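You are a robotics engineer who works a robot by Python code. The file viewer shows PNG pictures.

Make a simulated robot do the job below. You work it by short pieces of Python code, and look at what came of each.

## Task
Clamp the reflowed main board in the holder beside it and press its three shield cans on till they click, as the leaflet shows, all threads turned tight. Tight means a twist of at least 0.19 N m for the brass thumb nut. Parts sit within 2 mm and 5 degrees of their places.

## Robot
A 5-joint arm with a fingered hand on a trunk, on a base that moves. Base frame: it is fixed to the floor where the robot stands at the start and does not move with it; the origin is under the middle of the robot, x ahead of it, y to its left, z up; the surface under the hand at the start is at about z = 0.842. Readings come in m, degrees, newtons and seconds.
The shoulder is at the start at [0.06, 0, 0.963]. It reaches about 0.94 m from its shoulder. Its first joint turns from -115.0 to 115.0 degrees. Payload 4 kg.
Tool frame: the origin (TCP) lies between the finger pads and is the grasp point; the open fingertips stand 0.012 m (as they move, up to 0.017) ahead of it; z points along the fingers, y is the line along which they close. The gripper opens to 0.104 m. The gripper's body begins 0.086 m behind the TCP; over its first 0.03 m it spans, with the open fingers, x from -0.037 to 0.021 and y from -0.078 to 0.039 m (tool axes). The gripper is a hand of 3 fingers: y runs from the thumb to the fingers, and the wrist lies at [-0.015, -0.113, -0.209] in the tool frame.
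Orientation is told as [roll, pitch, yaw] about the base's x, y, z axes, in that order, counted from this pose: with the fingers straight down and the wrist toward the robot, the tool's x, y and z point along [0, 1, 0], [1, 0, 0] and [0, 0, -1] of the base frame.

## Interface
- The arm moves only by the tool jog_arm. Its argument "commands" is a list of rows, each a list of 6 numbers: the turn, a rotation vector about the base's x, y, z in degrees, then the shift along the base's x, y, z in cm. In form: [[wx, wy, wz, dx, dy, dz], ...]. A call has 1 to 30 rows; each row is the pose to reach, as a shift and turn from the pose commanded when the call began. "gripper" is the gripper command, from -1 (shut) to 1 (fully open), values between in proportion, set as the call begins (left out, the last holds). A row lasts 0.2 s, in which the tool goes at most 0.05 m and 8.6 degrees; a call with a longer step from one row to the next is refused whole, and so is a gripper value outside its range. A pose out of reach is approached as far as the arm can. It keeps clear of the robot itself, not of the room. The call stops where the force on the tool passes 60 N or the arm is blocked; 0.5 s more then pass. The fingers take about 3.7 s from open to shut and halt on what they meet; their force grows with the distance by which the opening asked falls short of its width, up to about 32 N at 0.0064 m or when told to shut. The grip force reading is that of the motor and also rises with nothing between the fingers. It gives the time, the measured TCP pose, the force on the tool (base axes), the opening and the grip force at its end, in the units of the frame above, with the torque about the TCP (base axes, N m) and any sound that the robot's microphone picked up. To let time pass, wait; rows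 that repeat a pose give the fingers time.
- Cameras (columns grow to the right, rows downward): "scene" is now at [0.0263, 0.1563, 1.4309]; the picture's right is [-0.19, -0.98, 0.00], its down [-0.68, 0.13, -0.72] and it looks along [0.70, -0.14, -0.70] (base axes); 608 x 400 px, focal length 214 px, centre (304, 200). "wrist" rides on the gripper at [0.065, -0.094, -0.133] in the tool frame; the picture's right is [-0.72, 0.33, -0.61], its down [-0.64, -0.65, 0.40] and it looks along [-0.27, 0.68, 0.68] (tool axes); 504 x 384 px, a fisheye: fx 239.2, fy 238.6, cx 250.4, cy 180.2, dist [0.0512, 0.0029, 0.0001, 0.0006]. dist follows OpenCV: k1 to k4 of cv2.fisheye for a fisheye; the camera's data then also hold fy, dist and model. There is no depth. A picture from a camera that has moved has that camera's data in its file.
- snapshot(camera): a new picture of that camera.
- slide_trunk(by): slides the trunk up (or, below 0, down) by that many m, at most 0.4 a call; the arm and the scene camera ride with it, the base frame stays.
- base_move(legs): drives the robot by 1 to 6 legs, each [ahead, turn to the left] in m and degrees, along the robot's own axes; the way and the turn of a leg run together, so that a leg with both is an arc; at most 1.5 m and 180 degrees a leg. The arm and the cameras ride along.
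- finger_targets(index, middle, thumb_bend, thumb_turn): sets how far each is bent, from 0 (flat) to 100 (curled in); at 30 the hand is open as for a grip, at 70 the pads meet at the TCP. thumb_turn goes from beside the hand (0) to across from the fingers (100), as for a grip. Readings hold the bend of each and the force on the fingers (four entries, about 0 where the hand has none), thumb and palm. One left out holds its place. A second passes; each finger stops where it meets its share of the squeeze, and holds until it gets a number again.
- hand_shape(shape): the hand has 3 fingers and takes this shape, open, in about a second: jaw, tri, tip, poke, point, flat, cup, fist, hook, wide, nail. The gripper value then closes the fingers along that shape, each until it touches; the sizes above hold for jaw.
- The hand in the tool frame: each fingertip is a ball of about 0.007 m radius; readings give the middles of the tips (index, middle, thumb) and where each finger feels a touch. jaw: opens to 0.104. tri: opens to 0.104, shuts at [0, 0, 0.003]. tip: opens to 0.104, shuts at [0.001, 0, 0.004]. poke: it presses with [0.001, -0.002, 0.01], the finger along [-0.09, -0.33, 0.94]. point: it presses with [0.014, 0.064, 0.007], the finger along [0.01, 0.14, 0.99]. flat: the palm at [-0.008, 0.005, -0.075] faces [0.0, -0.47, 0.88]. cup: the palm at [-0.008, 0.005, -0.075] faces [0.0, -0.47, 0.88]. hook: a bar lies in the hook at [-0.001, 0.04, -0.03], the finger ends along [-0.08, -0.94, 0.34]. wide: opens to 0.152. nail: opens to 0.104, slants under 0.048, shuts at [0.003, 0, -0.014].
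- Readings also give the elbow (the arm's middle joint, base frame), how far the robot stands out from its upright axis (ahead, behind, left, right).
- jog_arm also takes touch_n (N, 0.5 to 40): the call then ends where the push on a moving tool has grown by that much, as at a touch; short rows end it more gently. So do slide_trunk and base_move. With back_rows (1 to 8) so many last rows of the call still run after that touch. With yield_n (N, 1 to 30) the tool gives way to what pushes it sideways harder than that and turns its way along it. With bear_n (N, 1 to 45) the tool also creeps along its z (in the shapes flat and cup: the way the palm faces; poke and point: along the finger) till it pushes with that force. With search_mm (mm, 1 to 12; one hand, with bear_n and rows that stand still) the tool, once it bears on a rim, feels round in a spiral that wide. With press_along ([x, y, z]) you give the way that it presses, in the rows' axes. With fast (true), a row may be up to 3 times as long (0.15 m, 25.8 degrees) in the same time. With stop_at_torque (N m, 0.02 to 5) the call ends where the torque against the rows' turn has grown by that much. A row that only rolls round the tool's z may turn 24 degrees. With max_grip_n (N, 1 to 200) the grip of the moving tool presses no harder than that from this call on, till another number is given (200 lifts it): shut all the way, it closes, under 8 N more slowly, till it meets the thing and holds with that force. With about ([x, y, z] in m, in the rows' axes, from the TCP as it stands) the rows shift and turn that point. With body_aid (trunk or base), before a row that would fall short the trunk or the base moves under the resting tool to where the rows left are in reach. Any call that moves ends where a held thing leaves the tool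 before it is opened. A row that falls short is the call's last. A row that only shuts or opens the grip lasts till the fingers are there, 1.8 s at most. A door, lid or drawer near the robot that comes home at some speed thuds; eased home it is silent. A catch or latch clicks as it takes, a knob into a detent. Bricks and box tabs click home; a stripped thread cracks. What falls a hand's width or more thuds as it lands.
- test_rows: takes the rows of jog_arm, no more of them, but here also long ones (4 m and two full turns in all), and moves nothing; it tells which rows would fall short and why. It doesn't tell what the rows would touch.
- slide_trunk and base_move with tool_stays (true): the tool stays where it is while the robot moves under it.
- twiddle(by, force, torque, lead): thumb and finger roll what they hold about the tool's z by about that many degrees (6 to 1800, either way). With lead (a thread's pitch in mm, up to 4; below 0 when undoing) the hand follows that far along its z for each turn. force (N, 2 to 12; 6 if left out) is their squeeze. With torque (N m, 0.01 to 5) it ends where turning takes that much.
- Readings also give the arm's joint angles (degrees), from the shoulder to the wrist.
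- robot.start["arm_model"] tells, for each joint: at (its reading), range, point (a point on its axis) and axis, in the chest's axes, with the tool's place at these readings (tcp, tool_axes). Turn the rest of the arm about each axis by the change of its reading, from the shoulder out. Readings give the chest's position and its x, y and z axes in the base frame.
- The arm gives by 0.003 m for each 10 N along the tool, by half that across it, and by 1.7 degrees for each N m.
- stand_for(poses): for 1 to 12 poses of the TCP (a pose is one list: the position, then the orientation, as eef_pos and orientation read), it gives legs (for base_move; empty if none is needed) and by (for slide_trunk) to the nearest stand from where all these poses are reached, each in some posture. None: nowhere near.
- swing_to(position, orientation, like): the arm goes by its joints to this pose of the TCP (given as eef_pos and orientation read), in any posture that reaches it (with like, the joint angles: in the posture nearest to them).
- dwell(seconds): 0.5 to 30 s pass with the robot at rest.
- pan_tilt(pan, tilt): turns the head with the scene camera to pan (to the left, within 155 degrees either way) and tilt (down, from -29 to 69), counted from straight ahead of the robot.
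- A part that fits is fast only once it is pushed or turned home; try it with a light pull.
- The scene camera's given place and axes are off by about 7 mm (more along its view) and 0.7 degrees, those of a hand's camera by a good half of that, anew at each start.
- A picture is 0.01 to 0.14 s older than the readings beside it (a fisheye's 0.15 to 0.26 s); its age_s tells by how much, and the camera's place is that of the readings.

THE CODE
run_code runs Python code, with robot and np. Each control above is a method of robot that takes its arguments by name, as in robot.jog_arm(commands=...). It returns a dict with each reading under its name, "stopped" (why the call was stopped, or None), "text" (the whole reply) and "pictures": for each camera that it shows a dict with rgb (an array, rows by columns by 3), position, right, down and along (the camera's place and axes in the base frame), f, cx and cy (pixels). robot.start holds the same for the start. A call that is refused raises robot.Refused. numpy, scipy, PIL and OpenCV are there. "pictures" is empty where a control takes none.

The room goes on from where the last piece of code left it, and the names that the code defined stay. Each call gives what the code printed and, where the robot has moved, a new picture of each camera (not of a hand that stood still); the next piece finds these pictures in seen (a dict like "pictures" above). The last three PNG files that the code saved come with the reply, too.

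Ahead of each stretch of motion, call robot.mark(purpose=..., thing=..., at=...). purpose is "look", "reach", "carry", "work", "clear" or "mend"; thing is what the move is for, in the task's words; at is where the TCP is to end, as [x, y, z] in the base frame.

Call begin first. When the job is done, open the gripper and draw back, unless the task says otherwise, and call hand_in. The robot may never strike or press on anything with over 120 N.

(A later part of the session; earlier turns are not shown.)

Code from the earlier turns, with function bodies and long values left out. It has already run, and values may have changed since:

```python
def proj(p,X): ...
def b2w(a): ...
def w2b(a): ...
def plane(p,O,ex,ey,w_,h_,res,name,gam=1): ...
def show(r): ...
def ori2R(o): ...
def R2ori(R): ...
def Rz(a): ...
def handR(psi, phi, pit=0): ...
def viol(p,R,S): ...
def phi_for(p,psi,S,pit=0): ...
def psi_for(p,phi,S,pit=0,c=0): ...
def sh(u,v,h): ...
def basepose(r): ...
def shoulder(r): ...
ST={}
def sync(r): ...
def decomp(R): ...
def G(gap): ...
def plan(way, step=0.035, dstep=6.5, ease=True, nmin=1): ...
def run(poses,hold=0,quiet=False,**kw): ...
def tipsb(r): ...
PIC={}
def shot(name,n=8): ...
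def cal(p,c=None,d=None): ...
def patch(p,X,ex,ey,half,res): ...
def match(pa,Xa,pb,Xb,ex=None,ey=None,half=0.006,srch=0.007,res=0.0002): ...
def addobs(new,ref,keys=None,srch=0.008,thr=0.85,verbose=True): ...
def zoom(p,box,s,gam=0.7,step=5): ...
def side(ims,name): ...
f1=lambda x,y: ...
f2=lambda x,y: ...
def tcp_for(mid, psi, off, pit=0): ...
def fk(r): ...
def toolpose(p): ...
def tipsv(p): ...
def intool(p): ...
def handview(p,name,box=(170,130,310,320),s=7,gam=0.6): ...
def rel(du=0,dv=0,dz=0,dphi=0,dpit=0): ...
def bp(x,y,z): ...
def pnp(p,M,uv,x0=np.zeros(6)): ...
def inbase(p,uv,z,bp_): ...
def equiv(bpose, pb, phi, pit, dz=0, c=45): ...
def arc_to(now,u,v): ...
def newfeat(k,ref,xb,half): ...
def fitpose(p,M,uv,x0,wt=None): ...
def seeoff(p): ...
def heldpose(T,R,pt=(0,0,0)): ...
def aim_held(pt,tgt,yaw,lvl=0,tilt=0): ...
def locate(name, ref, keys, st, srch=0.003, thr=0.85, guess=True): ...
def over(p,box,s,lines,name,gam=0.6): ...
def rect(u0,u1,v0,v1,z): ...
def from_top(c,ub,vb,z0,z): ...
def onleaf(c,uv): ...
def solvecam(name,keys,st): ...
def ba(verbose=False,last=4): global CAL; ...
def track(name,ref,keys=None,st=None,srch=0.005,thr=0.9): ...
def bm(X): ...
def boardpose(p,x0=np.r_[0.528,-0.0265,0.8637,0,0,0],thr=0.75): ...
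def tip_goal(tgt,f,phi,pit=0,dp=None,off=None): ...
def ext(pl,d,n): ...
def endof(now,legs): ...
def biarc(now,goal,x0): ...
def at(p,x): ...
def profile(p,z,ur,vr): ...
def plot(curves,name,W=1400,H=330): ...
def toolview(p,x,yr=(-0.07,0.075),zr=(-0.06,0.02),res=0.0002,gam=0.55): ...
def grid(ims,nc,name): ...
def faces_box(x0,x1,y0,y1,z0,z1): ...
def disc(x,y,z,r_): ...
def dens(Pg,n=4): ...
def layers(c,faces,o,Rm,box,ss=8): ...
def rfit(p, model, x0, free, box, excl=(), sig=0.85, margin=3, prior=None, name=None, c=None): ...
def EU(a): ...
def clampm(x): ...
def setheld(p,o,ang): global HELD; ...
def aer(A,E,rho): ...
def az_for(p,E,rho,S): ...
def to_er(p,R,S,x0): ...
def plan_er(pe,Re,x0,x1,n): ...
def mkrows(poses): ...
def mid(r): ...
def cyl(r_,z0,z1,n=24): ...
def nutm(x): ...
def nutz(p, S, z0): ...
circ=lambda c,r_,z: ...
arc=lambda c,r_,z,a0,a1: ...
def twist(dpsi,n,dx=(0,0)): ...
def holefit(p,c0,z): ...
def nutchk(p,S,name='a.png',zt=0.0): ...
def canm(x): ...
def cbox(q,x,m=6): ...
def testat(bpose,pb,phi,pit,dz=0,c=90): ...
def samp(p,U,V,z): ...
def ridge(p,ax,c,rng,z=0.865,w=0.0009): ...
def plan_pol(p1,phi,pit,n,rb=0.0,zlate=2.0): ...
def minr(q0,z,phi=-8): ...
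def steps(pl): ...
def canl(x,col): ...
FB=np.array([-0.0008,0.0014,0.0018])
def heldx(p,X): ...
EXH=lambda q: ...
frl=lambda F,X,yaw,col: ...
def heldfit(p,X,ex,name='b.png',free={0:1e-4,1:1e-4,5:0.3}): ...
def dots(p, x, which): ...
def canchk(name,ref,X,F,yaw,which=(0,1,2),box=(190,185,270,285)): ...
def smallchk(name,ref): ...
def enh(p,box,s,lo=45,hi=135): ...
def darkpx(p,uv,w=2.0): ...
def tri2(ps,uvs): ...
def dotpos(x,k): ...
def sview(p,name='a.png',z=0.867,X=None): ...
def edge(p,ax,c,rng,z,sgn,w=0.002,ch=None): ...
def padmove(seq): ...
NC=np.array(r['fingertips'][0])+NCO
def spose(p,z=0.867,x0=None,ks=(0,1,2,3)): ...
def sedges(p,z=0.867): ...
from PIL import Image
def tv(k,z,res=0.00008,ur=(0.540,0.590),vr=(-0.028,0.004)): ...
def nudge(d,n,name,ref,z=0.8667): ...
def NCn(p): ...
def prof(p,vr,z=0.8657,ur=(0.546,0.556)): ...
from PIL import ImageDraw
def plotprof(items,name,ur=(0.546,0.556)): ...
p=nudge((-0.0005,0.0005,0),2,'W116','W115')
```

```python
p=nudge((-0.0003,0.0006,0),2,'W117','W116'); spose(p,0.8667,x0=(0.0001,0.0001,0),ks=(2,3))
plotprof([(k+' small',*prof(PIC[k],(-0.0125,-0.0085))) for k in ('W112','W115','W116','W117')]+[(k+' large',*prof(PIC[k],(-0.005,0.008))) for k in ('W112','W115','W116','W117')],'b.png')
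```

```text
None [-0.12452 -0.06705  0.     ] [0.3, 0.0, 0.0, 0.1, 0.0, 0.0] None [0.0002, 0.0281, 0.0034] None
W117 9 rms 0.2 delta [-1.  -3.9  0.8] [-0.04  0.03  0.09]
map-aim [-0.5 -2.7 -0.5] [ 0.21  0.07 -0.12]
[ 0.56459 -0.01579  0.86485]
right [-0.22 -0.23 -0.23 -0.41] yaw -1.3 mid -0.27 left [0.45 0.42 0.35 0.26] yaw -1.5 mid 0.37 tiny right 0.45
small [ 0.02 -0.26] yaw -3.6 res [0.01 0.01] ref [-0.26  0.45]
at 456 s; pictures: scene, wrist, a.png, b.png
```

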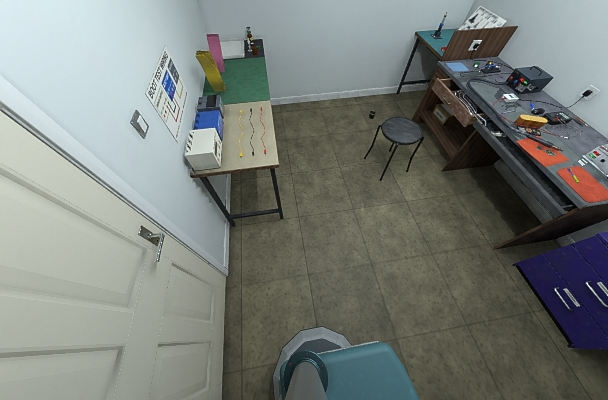

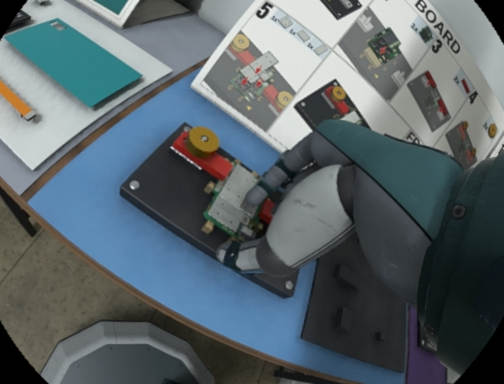

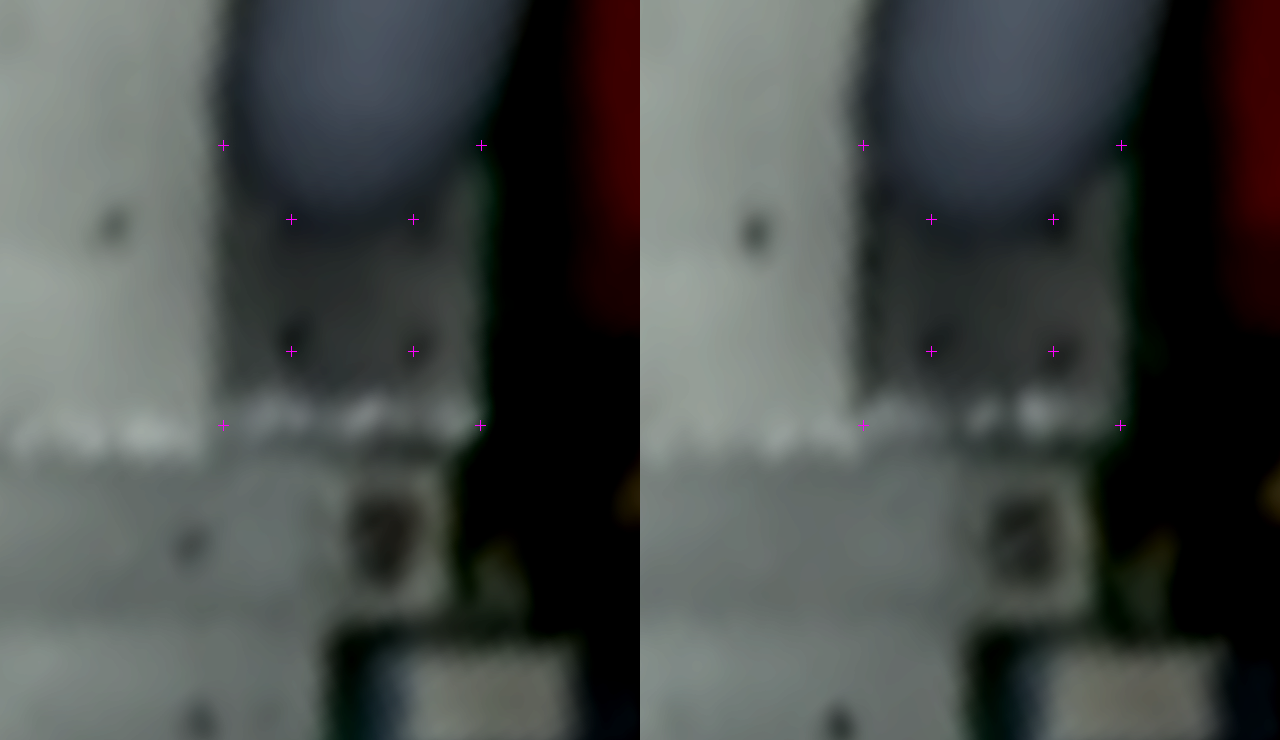

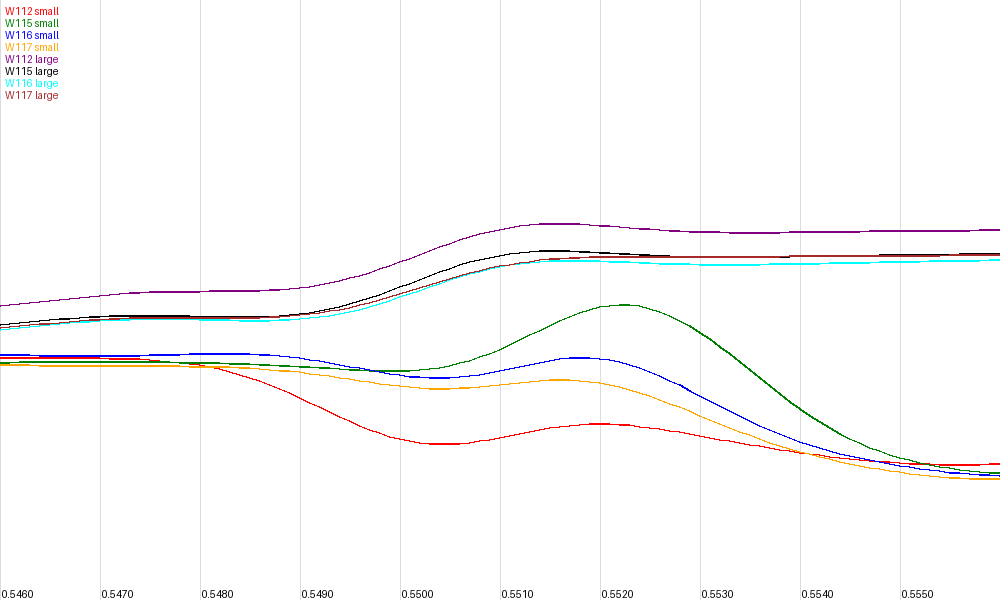

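```python
def profv(p,ur,z,vr,ch=0):
    from scipy.ndimage import map_coordinates
    c=cal(p); vs=np.arange(vr[0],vr[1],0.0001); us=np.arange(ur[0],ur[1],0.0002); g=p['rgb'].astype(float)[:,:,ch]; out=[]
    from scipy.ndimage import spline_filter
    g=spline_filter(g,3)
    for v in vs:
        q=np.array([proj(c,b2w([u,v,z])) for u in us]); out.append(map_coordinates(g,[q[:,1],q[:,0]],order=3,prefilter=False).mean())
    return vs,np.array(out)
vr=(-0.024,-0.004)
plotprof([('W80 frame',*profv(PIC['W80'],(0.553,0.559),0.865,vr)),('W80 tiny',*profv(PIC['W80'],(0.5445,0.548),0.865,vr)),('W117 tiny',*profv(PIC['W117'],(0.5445,0.548),0.865,vr)),('W117 can',*profv(PIC['W117'],(0.553,0.559),0.8667,vr)),('W112 can',*profv(PIC['W112'],(0.553,0.559),0.8667,vr))],'a.png',vr)
vr=(-0.018,0.002)
plotprof([('W80 med frame',*profv(PIC['W80'],(0.533,0.540),0.865,vr)),('W117 med can',*profv(PIC['W117'],(0.533,0.540),0.8657,vr)),('W100 med can',*profv(PIC['W100'],(0.533,0.540),0.8657,vr))],'b.png',vr)
side([tv(k,z,0.00006,(0.525,0.572),(-0.025,0.016)) for k,z in (('W80',0.865),('W117',0.865))],'c.png')
```

```text
at 456 s; pictures: a.png, b.png, c.png
```

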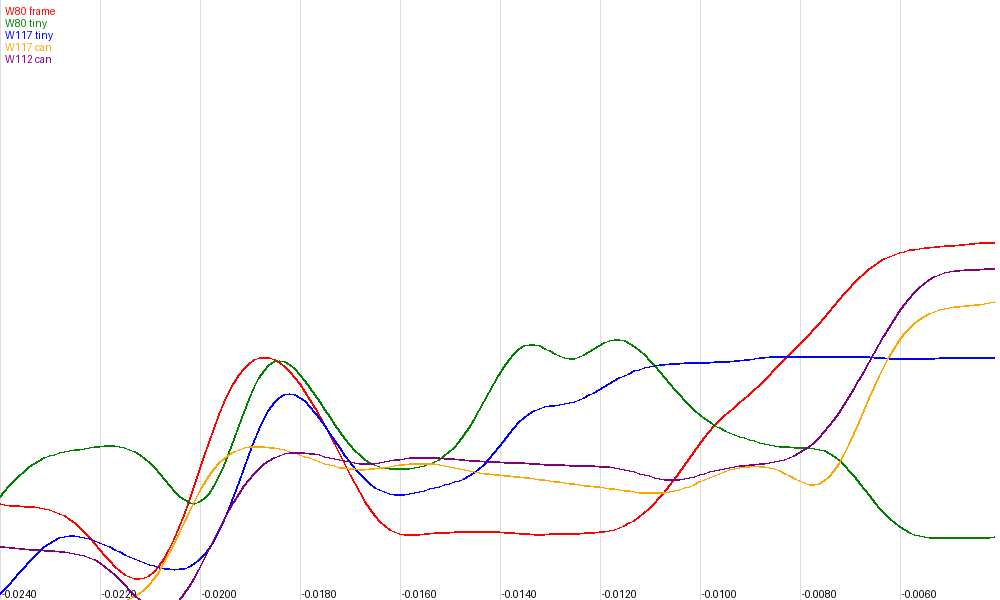

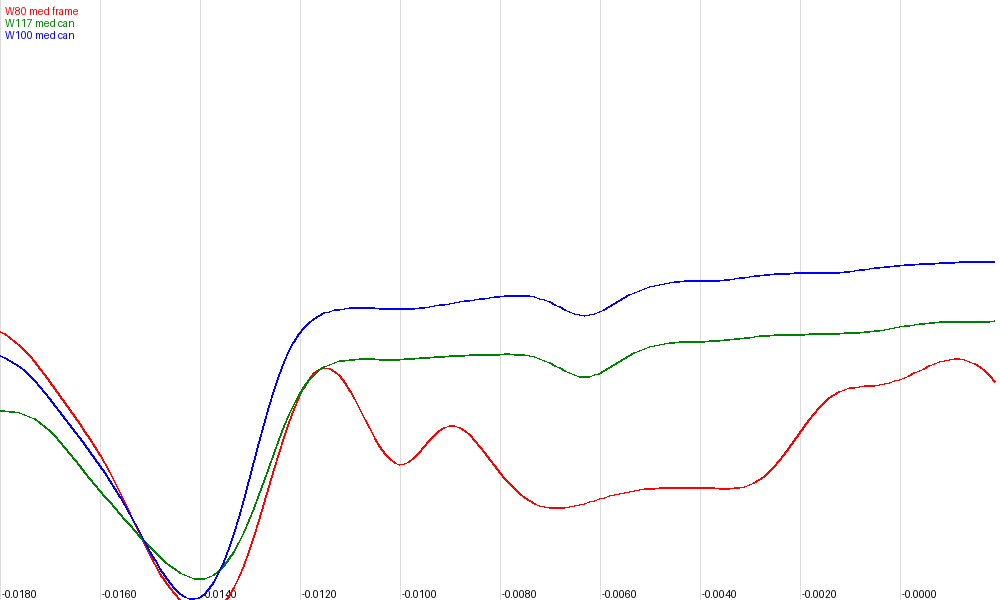

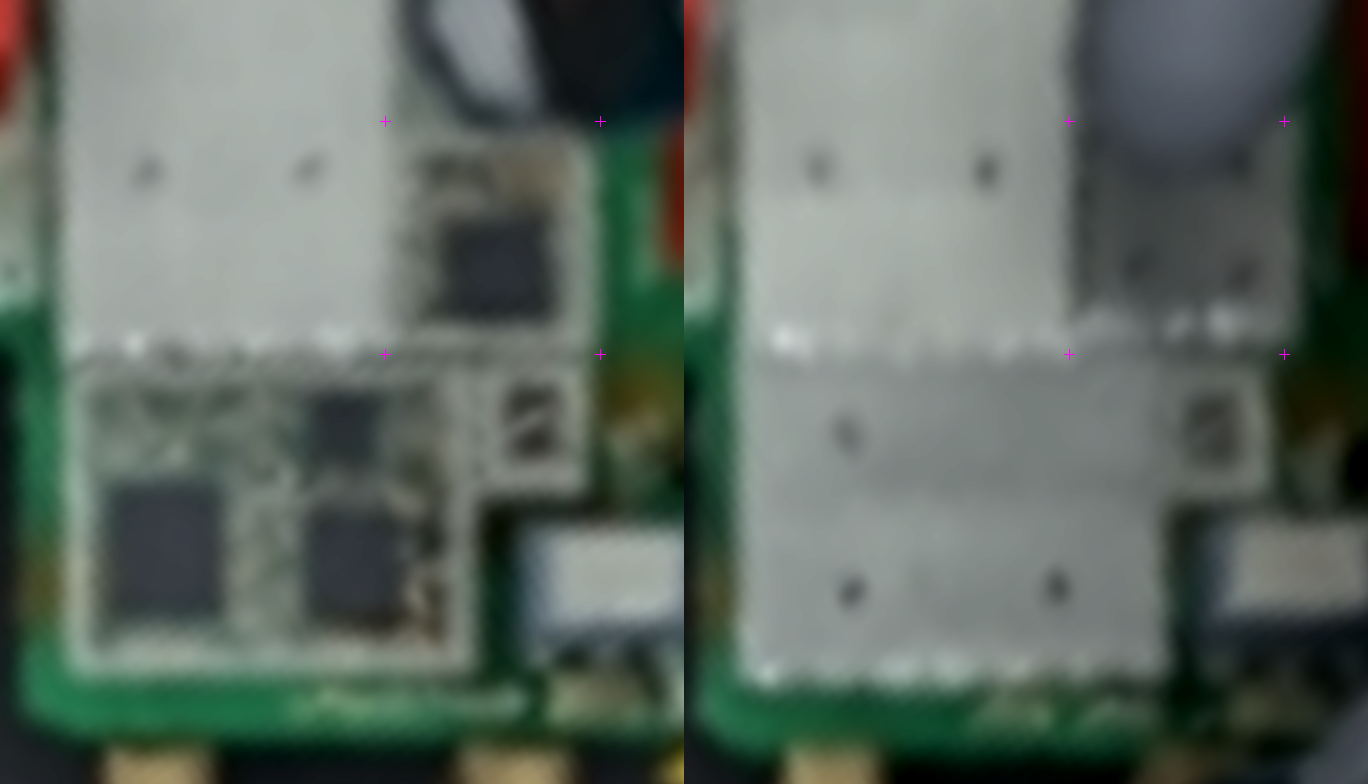

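```python
for k in ('W77','W78','W79','W80','W88','W89','W90','W91','W94','W95','W98','W99','W100','W101','W103'):
    q=PIC[k]; r_=q['r']; print(k,r_['shape'],r_['finger_gap'],r_['grasp_force'],r_['bend'],r_['fingertips'][0],r_['fingertips'][2],r_['finger forces'],r_.get('touch'),r_['stopped'],r_.get('heard'),np.round(decomp(ori2R(r_['orientation'])),1),w2b(r_['force']).round(1))
print(PIC['W90']['r']['text'])
def crop(k,w=45):
    p=PIC[k]; c_=proj(cal(p),b2w(at(p,(0,0,0.008)))).astype(int); return enh(p,(c_[0]-w,c_[1]-w,c_[0]+w,c_[1]+w),6,10,190)
side([crop('W90'),crop('W98'),crop('W100')],'a.png')
```

```text
W77 tip 0.0183 4.5 [60.0, 98.0, 62.0, 100.0] [0.0004, 0.0178, 0.0048] [0.0001, -0.0216, 0.003] [5.9, 0.0, 0.0, 0.0, 5.8, 0.1] [[-0.0044, 0.0181, 0.0122], None, [-0.0048, -0.0223, 0.0118]] stopped in row 9: the force on the tool changed by as much as was asked; the commanded pose now lies on the row's line, as far along as the tool got None [ -0.2 -11.    0.7] [-0.1  0.8  1.5]
W78 tip 0.0272 0.1 [58.0, 93.0, 59.0, 100.0] [0.0005, 0.022, 0.0041] [0.0004, -0.0218, 0.004] [0.0, 0.1, 0.1, 0.0, 0.1, 0.1] None None None [ -0.2 -11.3   0.5] [-0.2  0.4  0.1]
W79 tip 0.0105 4.8 [70.0, 98.0, 66.0, 100.0] [0.0023, 0.0079, 0.0026] [0.0003, -0.009, 0.0024] [0.0, 0.0, 0.0, 0.0, 0.5, 0.0] [None, None, [-0.0045, -0.0105, 0.01]] stopped in row 16: the force on the tool changed by as much as was asked; the commanded pose now lies on the row's line, as far along as the tool got snap [  0.3 -11.    0.6] [-0.3 -1.4 -0.2]
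W80 tip 0.0161 0.1 [65.0, 93.0, 64.0, 100.0] [0.0012, 0.0139, 0.0042] [-0.0002, -0.0136, 0.0018] [0.1, 0.0, 0.0, 0.0, 0.0, 0.1] None None None [ 1.  -9.3  0.4] [-0.2 -0.6  1.1]
W88 tip 0.0005 4.7 [68.0, 98.0, 68.0, 100.0] [0.001, 0.0058, 0.0039] [0.0008, -0.0112, 0.0021] [6.1, 0.0, 0.0, 0.1, 4.5, 0.0] [[-0.0038, 0.0078, 0.0111], None, [-0.0064, -0.0107, 0.0113]] stopped in row 5: the force on the tool changed by as much as was asked; the commanded pose now lies on the row's line, as far along as the tool got None [-0.  -6.8  0.8] [0.5 0.  0.7]
W89 tip 0.012 0.1 [65.0, 93.0, 65.0, 100.0] [0.0013, 0.0115, 0.004] [0.0003, -0.0135, 0.0028] [0.0, 0.1, 0.1, 0.0, 0.0, 0.0] None None None [ 0.1 -6.9  0.8] [ 0.5 -0.   0.3]
W90 tip 0.0003 4.6 [68.0, 99.0, 70.0, 100.0] [0.0015, 0.0033, 0.0046] [0.0004, -0.0058, 0.0033] [0.0, 0.1, 0.0, 0.0, 0.1, 0.0] None stopped in row 13: the force on the tool changed by as much as was asked; the commanded pose now lies on the row's line, as far along as the tool got snap [ 0.6 -6.8  0.7] [1.1 0.3 1.8]
W91 tip 0.0066 0.0 [66.0, 93.0, 68.0, 100.0] [0.0006, 0.0118, 0.004] [0.0, -0.0102, 0.0034] [0.0, 0.1, 0.0, 0.1, 0.1, 0.0] None None None [-1.8 -6.9  0.8] [ 0.3 -0.5  0.2]
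W94 tip 0.0064 0.1 [67.0, 93.0, 67.0, 100.0] [0.0007, 0.0105, 0.004] [0.0, -0.0102, 0.0034] [0.0, 0.0, 0.1, 0.1, 0.5, 0.0] [None, None, [-0.0034, -0.0128, 0.0131]] stopped in row 7: the force on the tool changed by as much as was asked; the commanded pose now lies on the row's line, as far along as the tool got None [-90.   -5.9   0.6] [0.3 0.4 1.2]
W95 tip 0.0001 5.0 [70.0, 96.0, 70.0, 100.0] [0.0013, 0.0051, 0.0041] [0.0005, -0.0067, 0.0025] [0.0, 0.0, 0.0, 0.1, 0.1, 0.0] None None None [-90.   -6.    0.7] [0.9 0.2 3.5]
W98 tip 0.0001 5.1 [70.0, 99.0, 70.0, 100.0] [0.0013, 0.0051, 0.0041] [0.0005, -0.0067, 0.0025] [0.1, 0.1, 0.0, 0.0, 0.1, 0.0] None None None [-0.5 -7.5  1. ] [ 0.3  1.1 -0.1]
W99 tip 0.0001 3.4 [69.0, 98.0, 70.0, 100.0] [0.0022, 0.0027, 0.0039] [-0.0002, -0.0083, 0.0033] [0.0, 0.0, 0.0, 0.1, 0.1, 0.0] None stopped in row 2: the force on the tool changed by as much as was asked; the commanded pose now lies on the row's line, as far along as the tool got None [-0.5 -7.5  0.9] [0.4 0.3 0.3]
W100 tip 0.0001 2.8 [69.0, 96.0, 71.0, 100.0] [0.0025, 0.0046, 0.0046] [0.0007, -0.0068, 0.0024] [0.1, 0.1, 0.0, 0.0, 0.0, 0.1] None None None [-0.9 -7.7  1. ] [ 0.2 -0.6 -0.3]
W101 poke 0.0001 0.0 [71.0, 93.0, 100.0, 100.0] [0.0032, -0.0001, 0.0026] [0.0052, -0.0027, -0.0411] [0.1, 0.1, 0.0, 0.0, 0.0, 0.1] None None None [ 5.8 -4.1 14.8] [-0.6  0.8  0.3]
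W103 tip 0.1008 0.0 [30.0, 93.0, 30.0, 97.0] [-0.0001, 0.0582, 0.0029] [0.0001, -0.0595, 0.0021] [0.9, 0.1, 0.0, 0.0, 0.1, 0.0] [[-0.0005, 0.0571, 0.0086], None, None] None None [ 6.2 -4.4  9.2] [0.1 0.2 0.8]
time_s: 398.6
eef_pos: [0.5154, 0.1595, 0.8784]
orientation: [6.8, -0.7, 17.3]
force: [1.0, 0.6, 1.8]
moment: [-0.02, 0.03, 0.0]
finger_gap: 0.0003
grasp_force: 4.6
shape: tip
bend: [68.0, 99.0, 70.0, 100.0]
finger forces: [0.0, 0.1, 0.0, 0.0, 0.1, 0.0]
fingertips: [[0.0015, 0.0033, 0.0046], [-0.0093, -0.0031, -0.0564], [0.0004, -0.0058, 0.0033]]
joint angles: [80.4, 80.5, 0.0, 129.2, 0.0, -67.9, 11.0]
elbow: [0.5469, 0.1484, 1.4123]
joints allow a turn about the tool's z of: [0.0, 0.0]
trunk travel left (down, up): [-0.904, 0.086]
robot x, y, heading: [0.2576, -0.0542, 106.2]
stands out: [0.286, 0.286, 0.326, 0.411]
chest position: [0.2554, -0.0575, 1.3902]
chest axes: [[-0.2843, 0.9587, 0.0001], [-0.9587, -0.2843, -0.0002], [-0.0002, -0.0002, 1.0]]
head pan, tilt: [79.9, 57.9]
heard: snap
stopped in row 13: the force on the tool changed by as much as was asked; the commanded pose now lies on the row's line, as far along as the tool got
at 456 s; pictures: a.png
```

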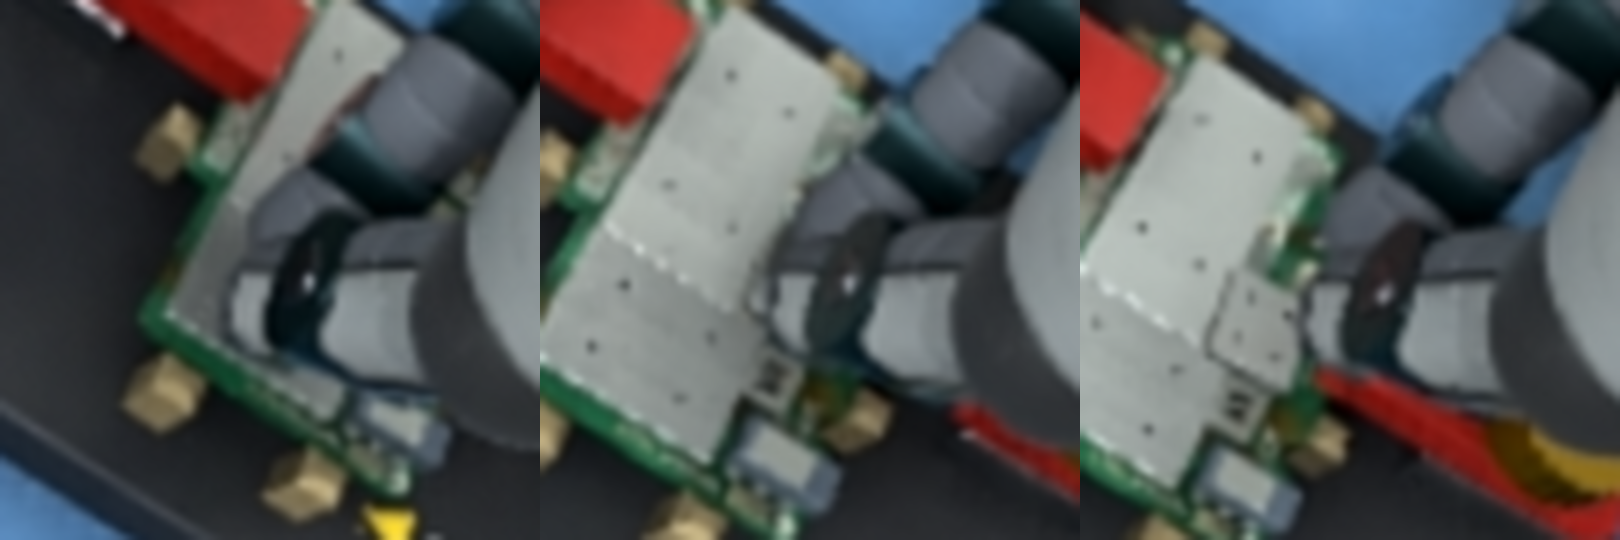

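```python
p=nudge((-0.0004,0.0,0),2,'W118','W117'); spose(p,0.8667,x0=(-0.0003,0.0,0),ks=(2,3))
plotprof([(k+' small',*prof(PIC[k],(-0.018,-0.0085))) for k in ('W112','W115','W116','W117','W118')]+[(k+' large',*prof(PIC[k],(-0.005,0.008))) for k in ('W116','W117','W118')],'b.png')
```

```text
None [ 1.06318 -0.63218  0.4    ] [0.5, 0.0, 0.1, 0.1, 0.0, 0.1] [[-0.0027, 0.0267, 0.0104], None, None] [0.0002, 0.0281, 0.0034] None
W118 9 rms 0.23 delta [ 2.4 -3.3  0.9] [0.01 0.08 0.05]
map-aim [ 0.1 -1.7 -0.5] [ 0.24  0.12 -0.12]
[ 0.56481 -0.01478  0.8649 ]
right [-0.15  0.01 -0.18 -0.25] yaw -1.1 mid -0.14 left [0.61 0.38 0.4  0.39] yaw -1.5 mid 0.44 tiny right 0.58
small [0.22 0.18] yaw 5.9 res [0.22 0.22] ref [-0.06  0.88]
at 456 s; pictures: scene, wrist, a.png, b.png
```

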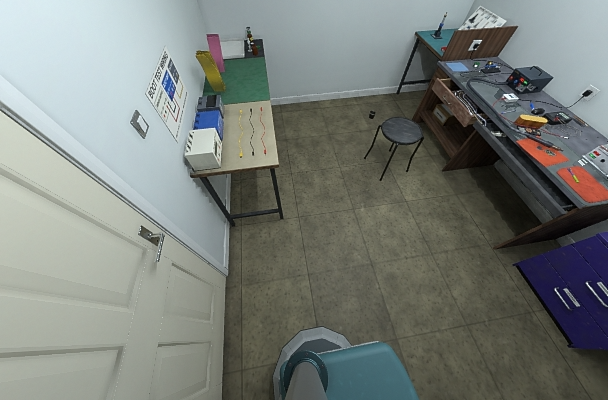

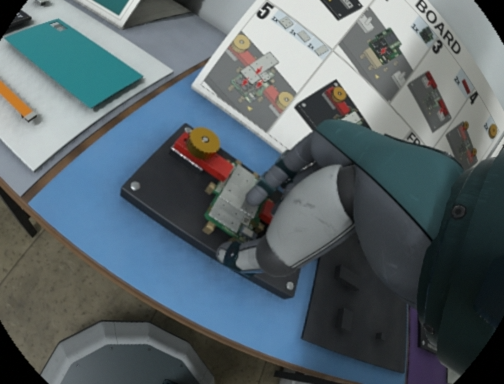

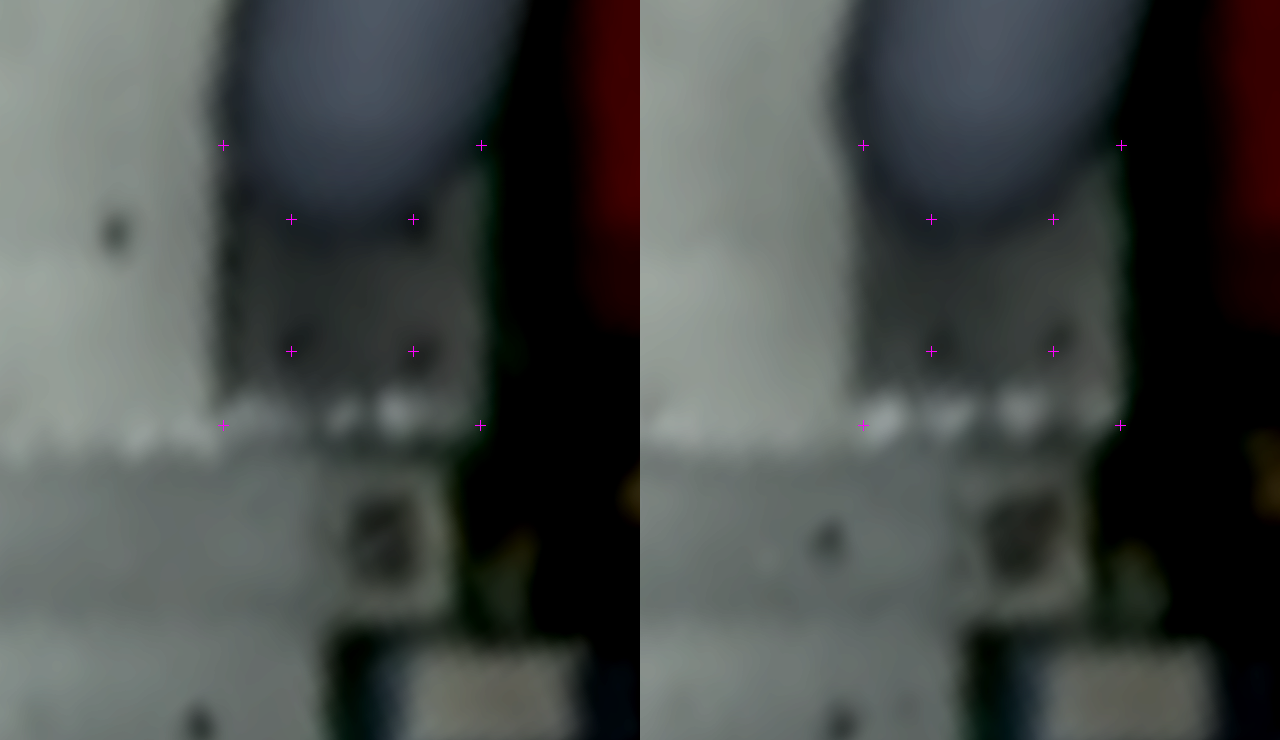

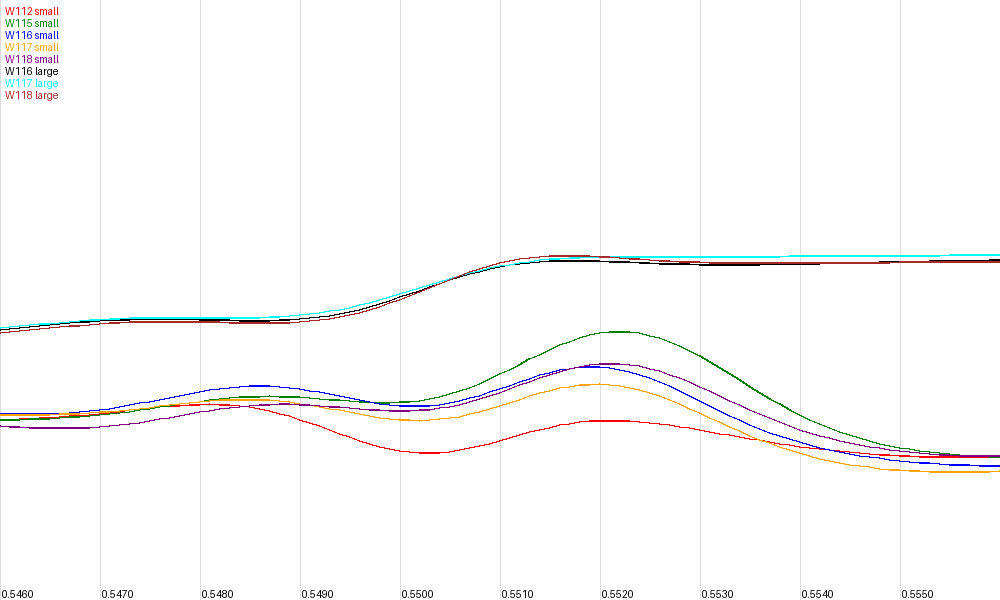

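```python
robot.mark(purpose='reach',thing='small shield can',at=list(map(float,b2w([0.5277,-0.0117,0.8828]))))
p0=w2b(ST['p']); print(p0)
a=p0+[0.0045,-0.0016,0.0002]; b=a+[0.0003,-0.0005,0.0030]; c_=np.array([0.5277,-0.0117,0.8830])
pl=ext([],(a-p0)/3,3); pl=ext(pl,(b-a)/2,2); pl=ext(pl,(-0.002,0,0.001),1); b2=b+[-0.002,0,0.001]; pl=ext(pl,(c_-b2)/4,4)
r=run(pl,hold=1,touch_n=5,max_grip_n=200); print(r.get('heard'),r.get('touch'))
p=shot('W119',24); track('W119','W118',None,12,thr=0.85); print(at(p,NC)); sedges(p,0.8667); side([sview(PIC['W118'],None,0.8667),sview(p,None,0.8667)],'a.png')
```

```text
[ 0.5346 -0.0093  0.879 ]
stop None t 458.9 tcp(b) [ 0.52548 -0.01107  0.8809 ] ori [8.1, -0.9, 16.6] F(b) [ 0.1  0.5 -0.9] M [0.02, -0.01, -0.01]
 gap 0.0402 gf 0.1 bend [54.0, 93.0, 55.0, 100.0] ff [0.0, 0.0, 0.1, 0.1, 0.0, 0.0] tips [[0.0002, 0.0281, 0.0034], [-0.0093, -0.0041, -0.0478], [0.0003, -0.0278, 0.0026]]
 q [80.2, 79.4, 0.0, 128.7, 0.0, -66.7, 13.0] chest(b) [ 0.20742 -0.15254  1.3904 ] head 90.44 [0.2454, -0.0881, 107.1]
   joints allow a turn about the tool's z of : [0.0, 0.0]
 aim [ 0.5277 -0.0117  0.883 ] [-0.03 -8.    0.8 ] is [-0.1 -8.1  0.9]
None None
W119 9 rms 0.18 delta [ 1.4 -2.6 -0.9] [ 0.07 -0.02  0.13]
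map-aim [ 0.5 -2.3 -1.2] [ 0.14 -0.1   0.02]
[ 0.55836 -0.01785  0.86826]
right [-0.02  0.05 -0.48 -1.  ] yaw -8.0 mid -0.36 left [ 0.4  -0.05 -0.27  0.37] yaw -0.7 mid 0.11 tiny right 0.56
at 459 s; pictures: scene, wrist, a.png
```

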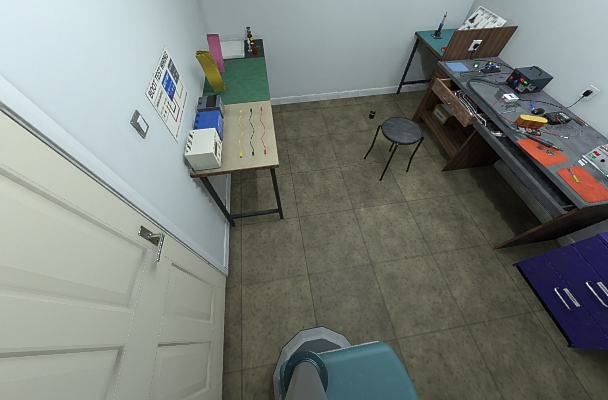

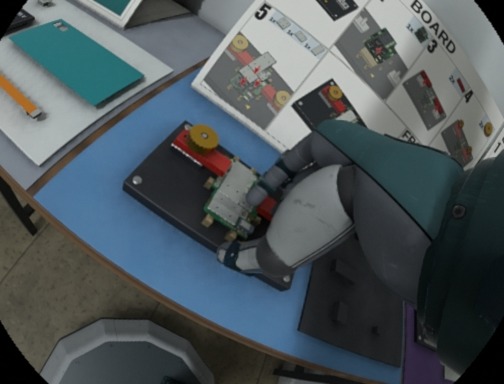

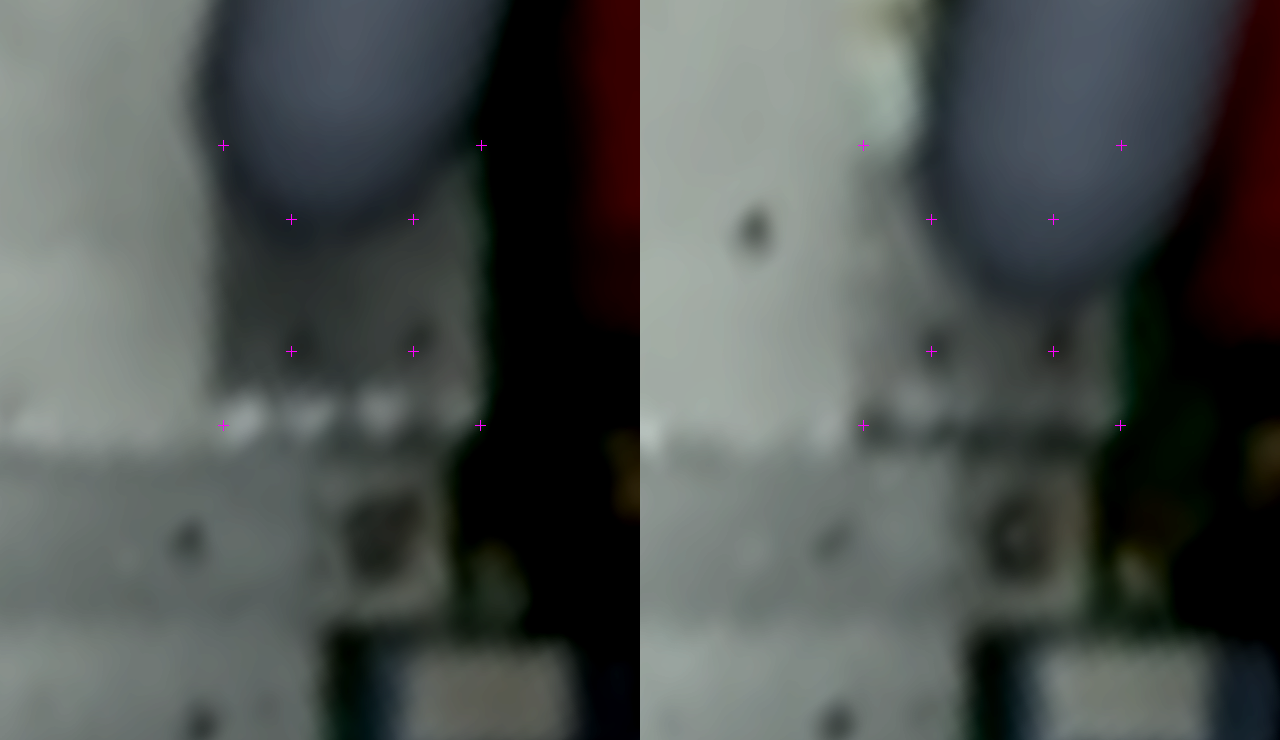

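```python
robot.mark(purpose='work',thing='small shield can',at=list(map(float,b2w([0.5274,-0.0117,0.878]))))
r=run(ext([],(-0.00006,0.00004,-0.0007),5),hold=1,touch_n=14); print(r.get('heard'),r.get('touch'))
p=shot('W120',24); track('W120','W119',None,12,thr=0.85); print(at(p,NC)); sedges(p,0.8667); side([sview(PIC['W119'],None,0.8667),sview(p,None,0.8667)],'a.png')
if r.get('touch') and r['touch'][0]: print('touch at',at(p,np.array(r['touch'][0])+FB))
```

```text
stop None t 460.2 tcp(b) [ 0.52688 -0.01232  0.8791 ] ori [8.1, -1.0, 16.5] F(b) [-0.1 -0.4  1.2] M [0.03, -0.03, 0.0]
 gap 0.0403 gf 0.0 bend [55.0, 93.0, 55.0, 100.0] ff [0.8, 0.1, 0.0, 0.0, 0.0, 0.0] tips [[0.0002, 0.0281, 0.0034], [-0.0093, -0.0041, -0.0478], [0.0003, -0.0278, 0.0026]]
 q [80.2, 79.9, 0.0, 128.2, 0.0, -66.7, 13.0] chest(b) [ 0.20729 -0.1526   1.3905 ] head 90.44 [0.2454, -0.0881, 107.1]
   touch : [[-0.0016, 0.0276, 0.012], None, None]
   joints allow a turn about the tool's z of : [0.0, 0.0]
 aim [ 0.5274 -0.0115  0.8795] [ 0.  -8.   0.8] is [-0.2 -8.1  1. ]
None [[-0.0016, 0.0276, 0.012], None, None]
W120 9 rms 0.23 delta [ 1.7 -2.4 -1. ] [ 0.07 -0.09  0.18]
map-aim [ 0.9 -2.2  0. ] [ 0.17 -0.1   0.01]
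[ 0.55838 -0.01759  0.86602]
right [ 0.06  0.19 -0.57 -0.82] yaw -7.8 mid -0.28 left [0.12 0.15 0.68 0.22] yaw 1.9 mid 0.29 tiny right 0.64
touch at [ 0.55748 -0.01416  0.86599]
at 460 s; pictures: scene, wrist, a.png
```

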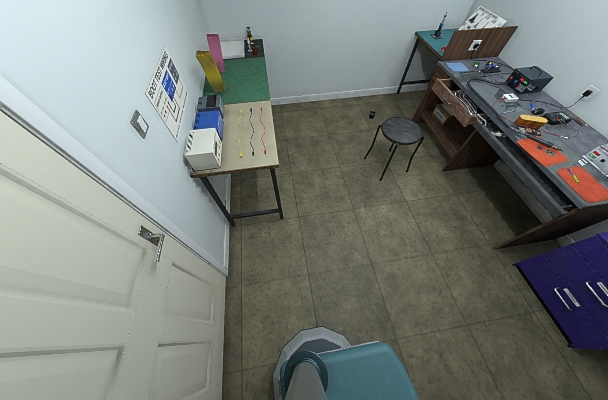

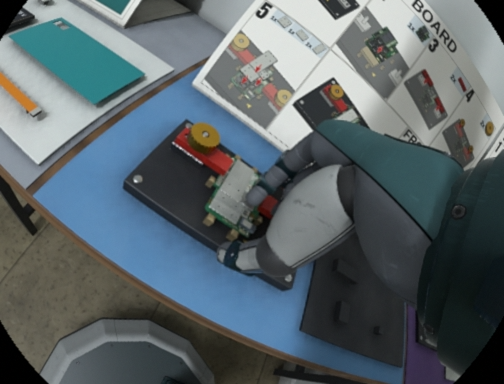

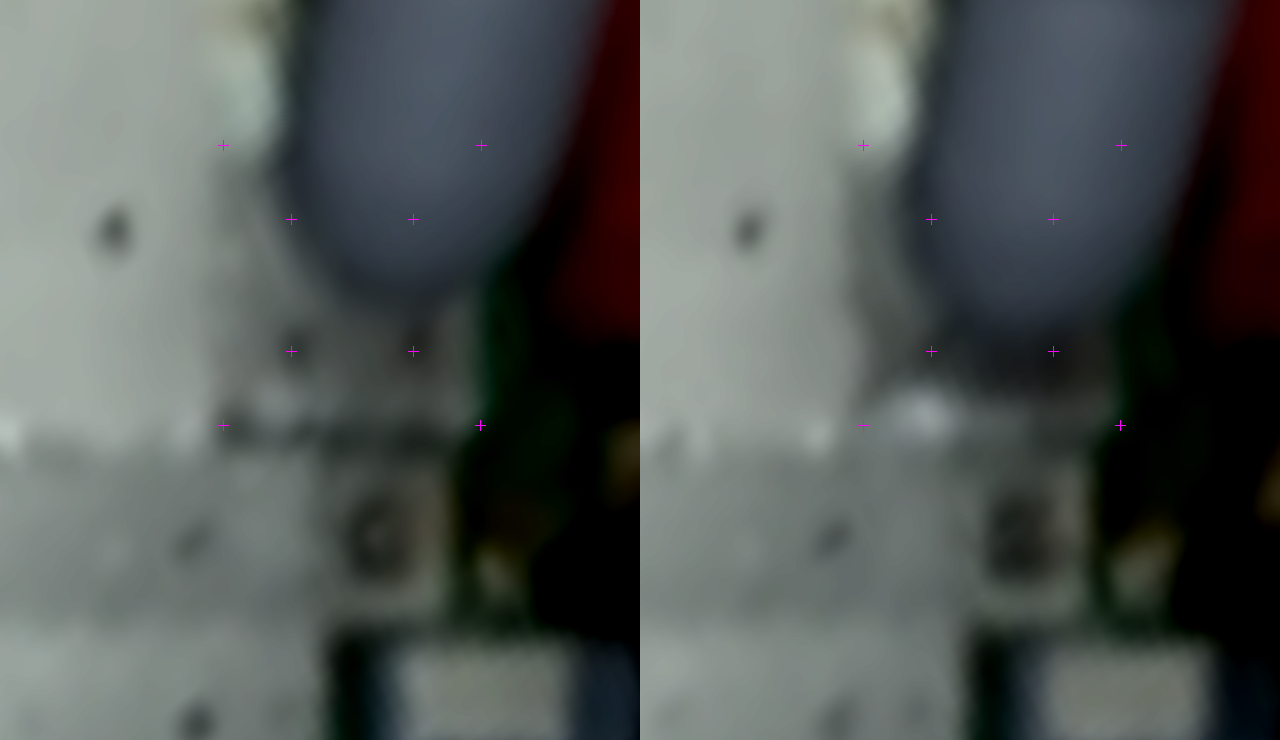

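```python
r=run(ext([],(0,0,-0.0008),10),hold=0,touch_n=18); print(r.get('heard'),r.get('touch'))
p=shot('W121',24); track('W121','W120',None,12,thr=0.85); print(at(p,NC)); sedges(p,0.8657); side([sview(PIC['W120'],None,0.8657),sview(p,None,0.8657)],'a.png')
if r.get('touch') and r['touch'][0]: print('touch at',at(p,np.array(r['touch'][0])+FB))
```

```text
(synced)
stop None t 462.4 tcp(b) [ 0.52656 -0.01025  0.8779 ] ori [8.2, -1.8, 16.6] F(b) [-0.3 -0.3 16.7] M [0.1, -0.52, 0.02]
 gap 0.0414 gf 0.1 bend [55.0, 93.0, 54.0, 100.0] ff [17.3, 0.0, 0.0, 0.1, 0.0, 0.0] tips [[-0.0004, 0.0256, 0.0036], [-0.0093, -0.0041, -0.0478], [0.0003, -0.0278, 0.0026]]
 q [80.3, 80.9, 0.0, 127.7, 0.0, -68.1, 12.9] chest(b) [ 0.20721 -0.15321  1.3902 ] head 90.45 [0.2454, -0.0881, 107.1]
   touch : [[-0.002, 0.0278, 0.0107], None, None]
   joints allow a turn about the tool's z of : [0.0, 0.0]
 aim [ 0.5274 -0.0115  0.8715] [ 0.01 -8.    0.8 ] is [-0.1 -8.2  1.8]
None [[-0.002, 0.0278, 0.0107], None, None]
W121 9 rms 0.18 delta [ 0.8 -3.7  0.4] [-0.04  0.07  0.13]
map-aim [ 1.9 -3.9 -0.7] [0.08 0.04 0.11]
[ 0.55879 -0.01797  0.86415]
right [ 0.08 -0.05 -0.35 -0.88] yaw -7.3 mid -0.30 left [ 0.18  0.18 -0.53 -0.83] yaw -8.6 mid -0.25 tiny right 0.61
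touch at [ 0.55805 -0.01511  0.86535]
at 462 s; pictures: scene, wrist, a.png
```

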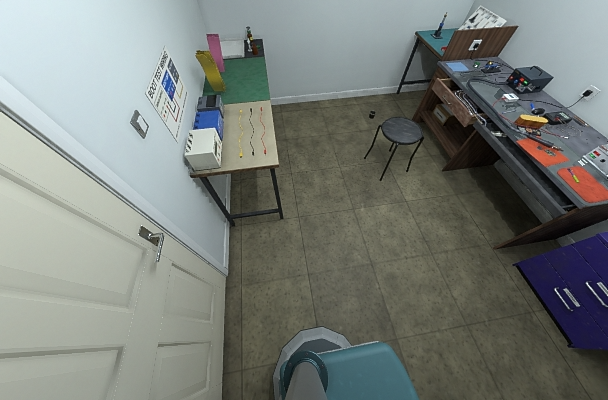

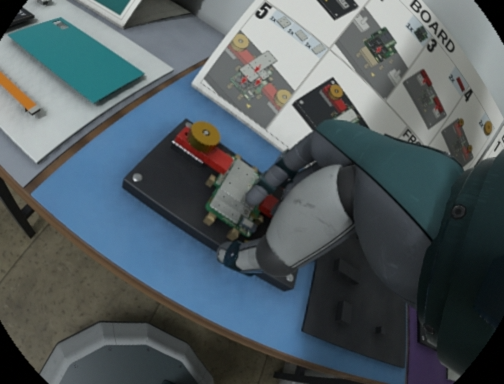

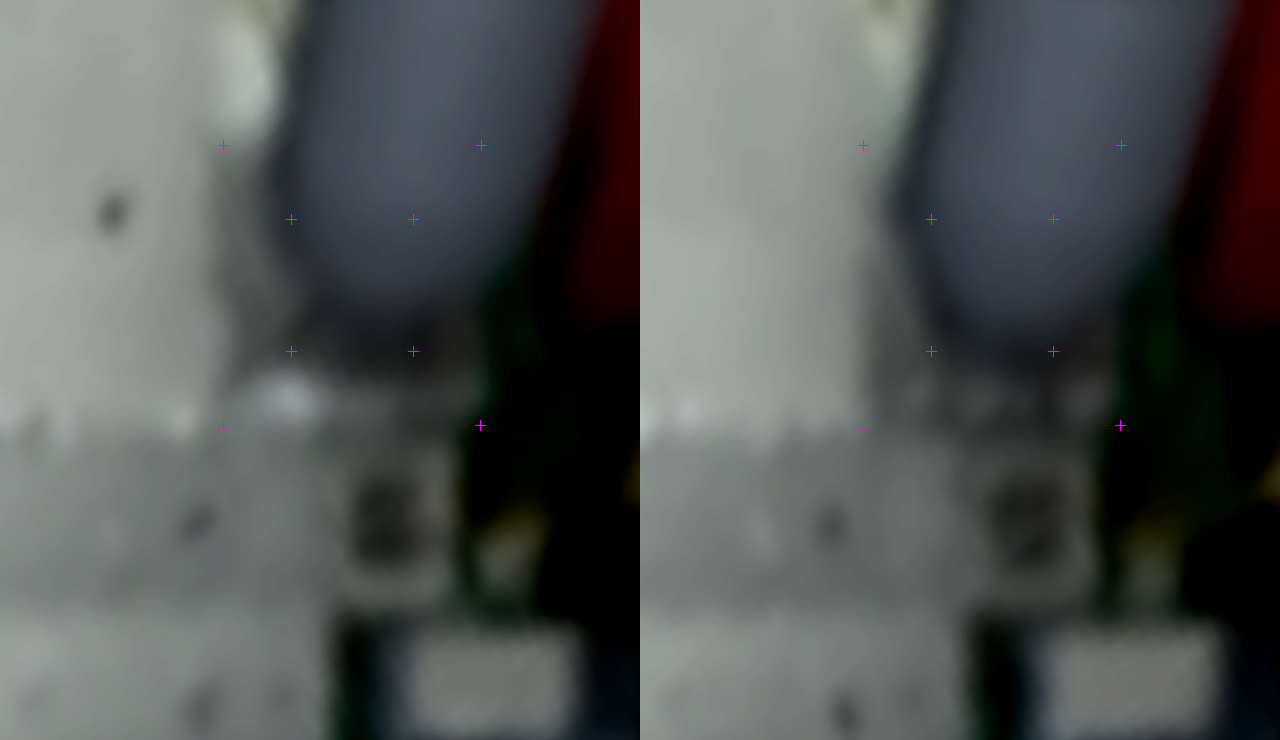

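```python
r=robot.jog_arm(commands=[[0,0,0,0,0,-0.08*i] for i in range(1,6)],touch_n=11); ST['r']=r; show(r); print(r.get('heard'))
p=shot('W122',24); track('W122','W121',None,12,thr=0.85); print(at(p,NC)); sedges(p,0.8657); side([sview(PIC['W121'],None,0.8657),sview(p,None,0.8657)],'a.png')
if r.get('touch') and r['touch'][0]: print('touch at',at(p,np.array(r['touch'][0])+FB))
```

```text
stop stopped in row 5: the force on the tool changed by as much as was asked; the commanded pose now lies on the row's line, as far along as the tool got t 464.1 tcp(b) [ 0.52723 -0.01013  0.8783 ] ori [8.2, -1.9, 16.4] F(b) [ 0.6 -0.2  5.5] M [0.05, -0.17, 0.02]
 gap 0.0369 gf 0.1 bend [52.0, 93.0, 54.0, 100.0] ff [5.9, 0.0, 0.1, 0.0, 0.0, 0.1] tips [[-0.0007, 0.0288, 0.0046], [-0.0093, -0.0041, -0.0478], [0.0003, -0.0278, 0.0026]]
 q [80.3, 80.6, 0.0, 128.0, 0.0, -68.2, 13.0] chest(b) [ 0.20727 -0.15302  1.39   ] head 90.44 [0.2454, -0.0881, 107.1]
   touch : [[-0.0051, 0.0315, 0.012], None, None]
   joints allow a turn about the tool's z of : [0.0, 0.0]
   heard : pop
   stopped in row 5 : the force on the tool changed by as much as was asked; the commanded pose now lies on the row's line, as far along as the tool got
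pop
W122 9 rms 0.27 delta [ 1.8 -3.4 -0.9] [ 0.13 -0.17  0.12]
map-aim [ 2.8 -3.9 -0. ] [ 0.15 -0.22  0.08]
[ 0.55978 -0.01799  0.86495]
right [ 0.19  0.18  0.31 -0.57] yaw -4.9 mid 0.03 left [ 0.56  0.64  0.68 -0.34] yaw -6.1 mid 0.38 tiny right 0.53
touch at [ 0.5628  -0.01801  0.86454]
at 464 s; pictures: scene, wrist, a.png
```

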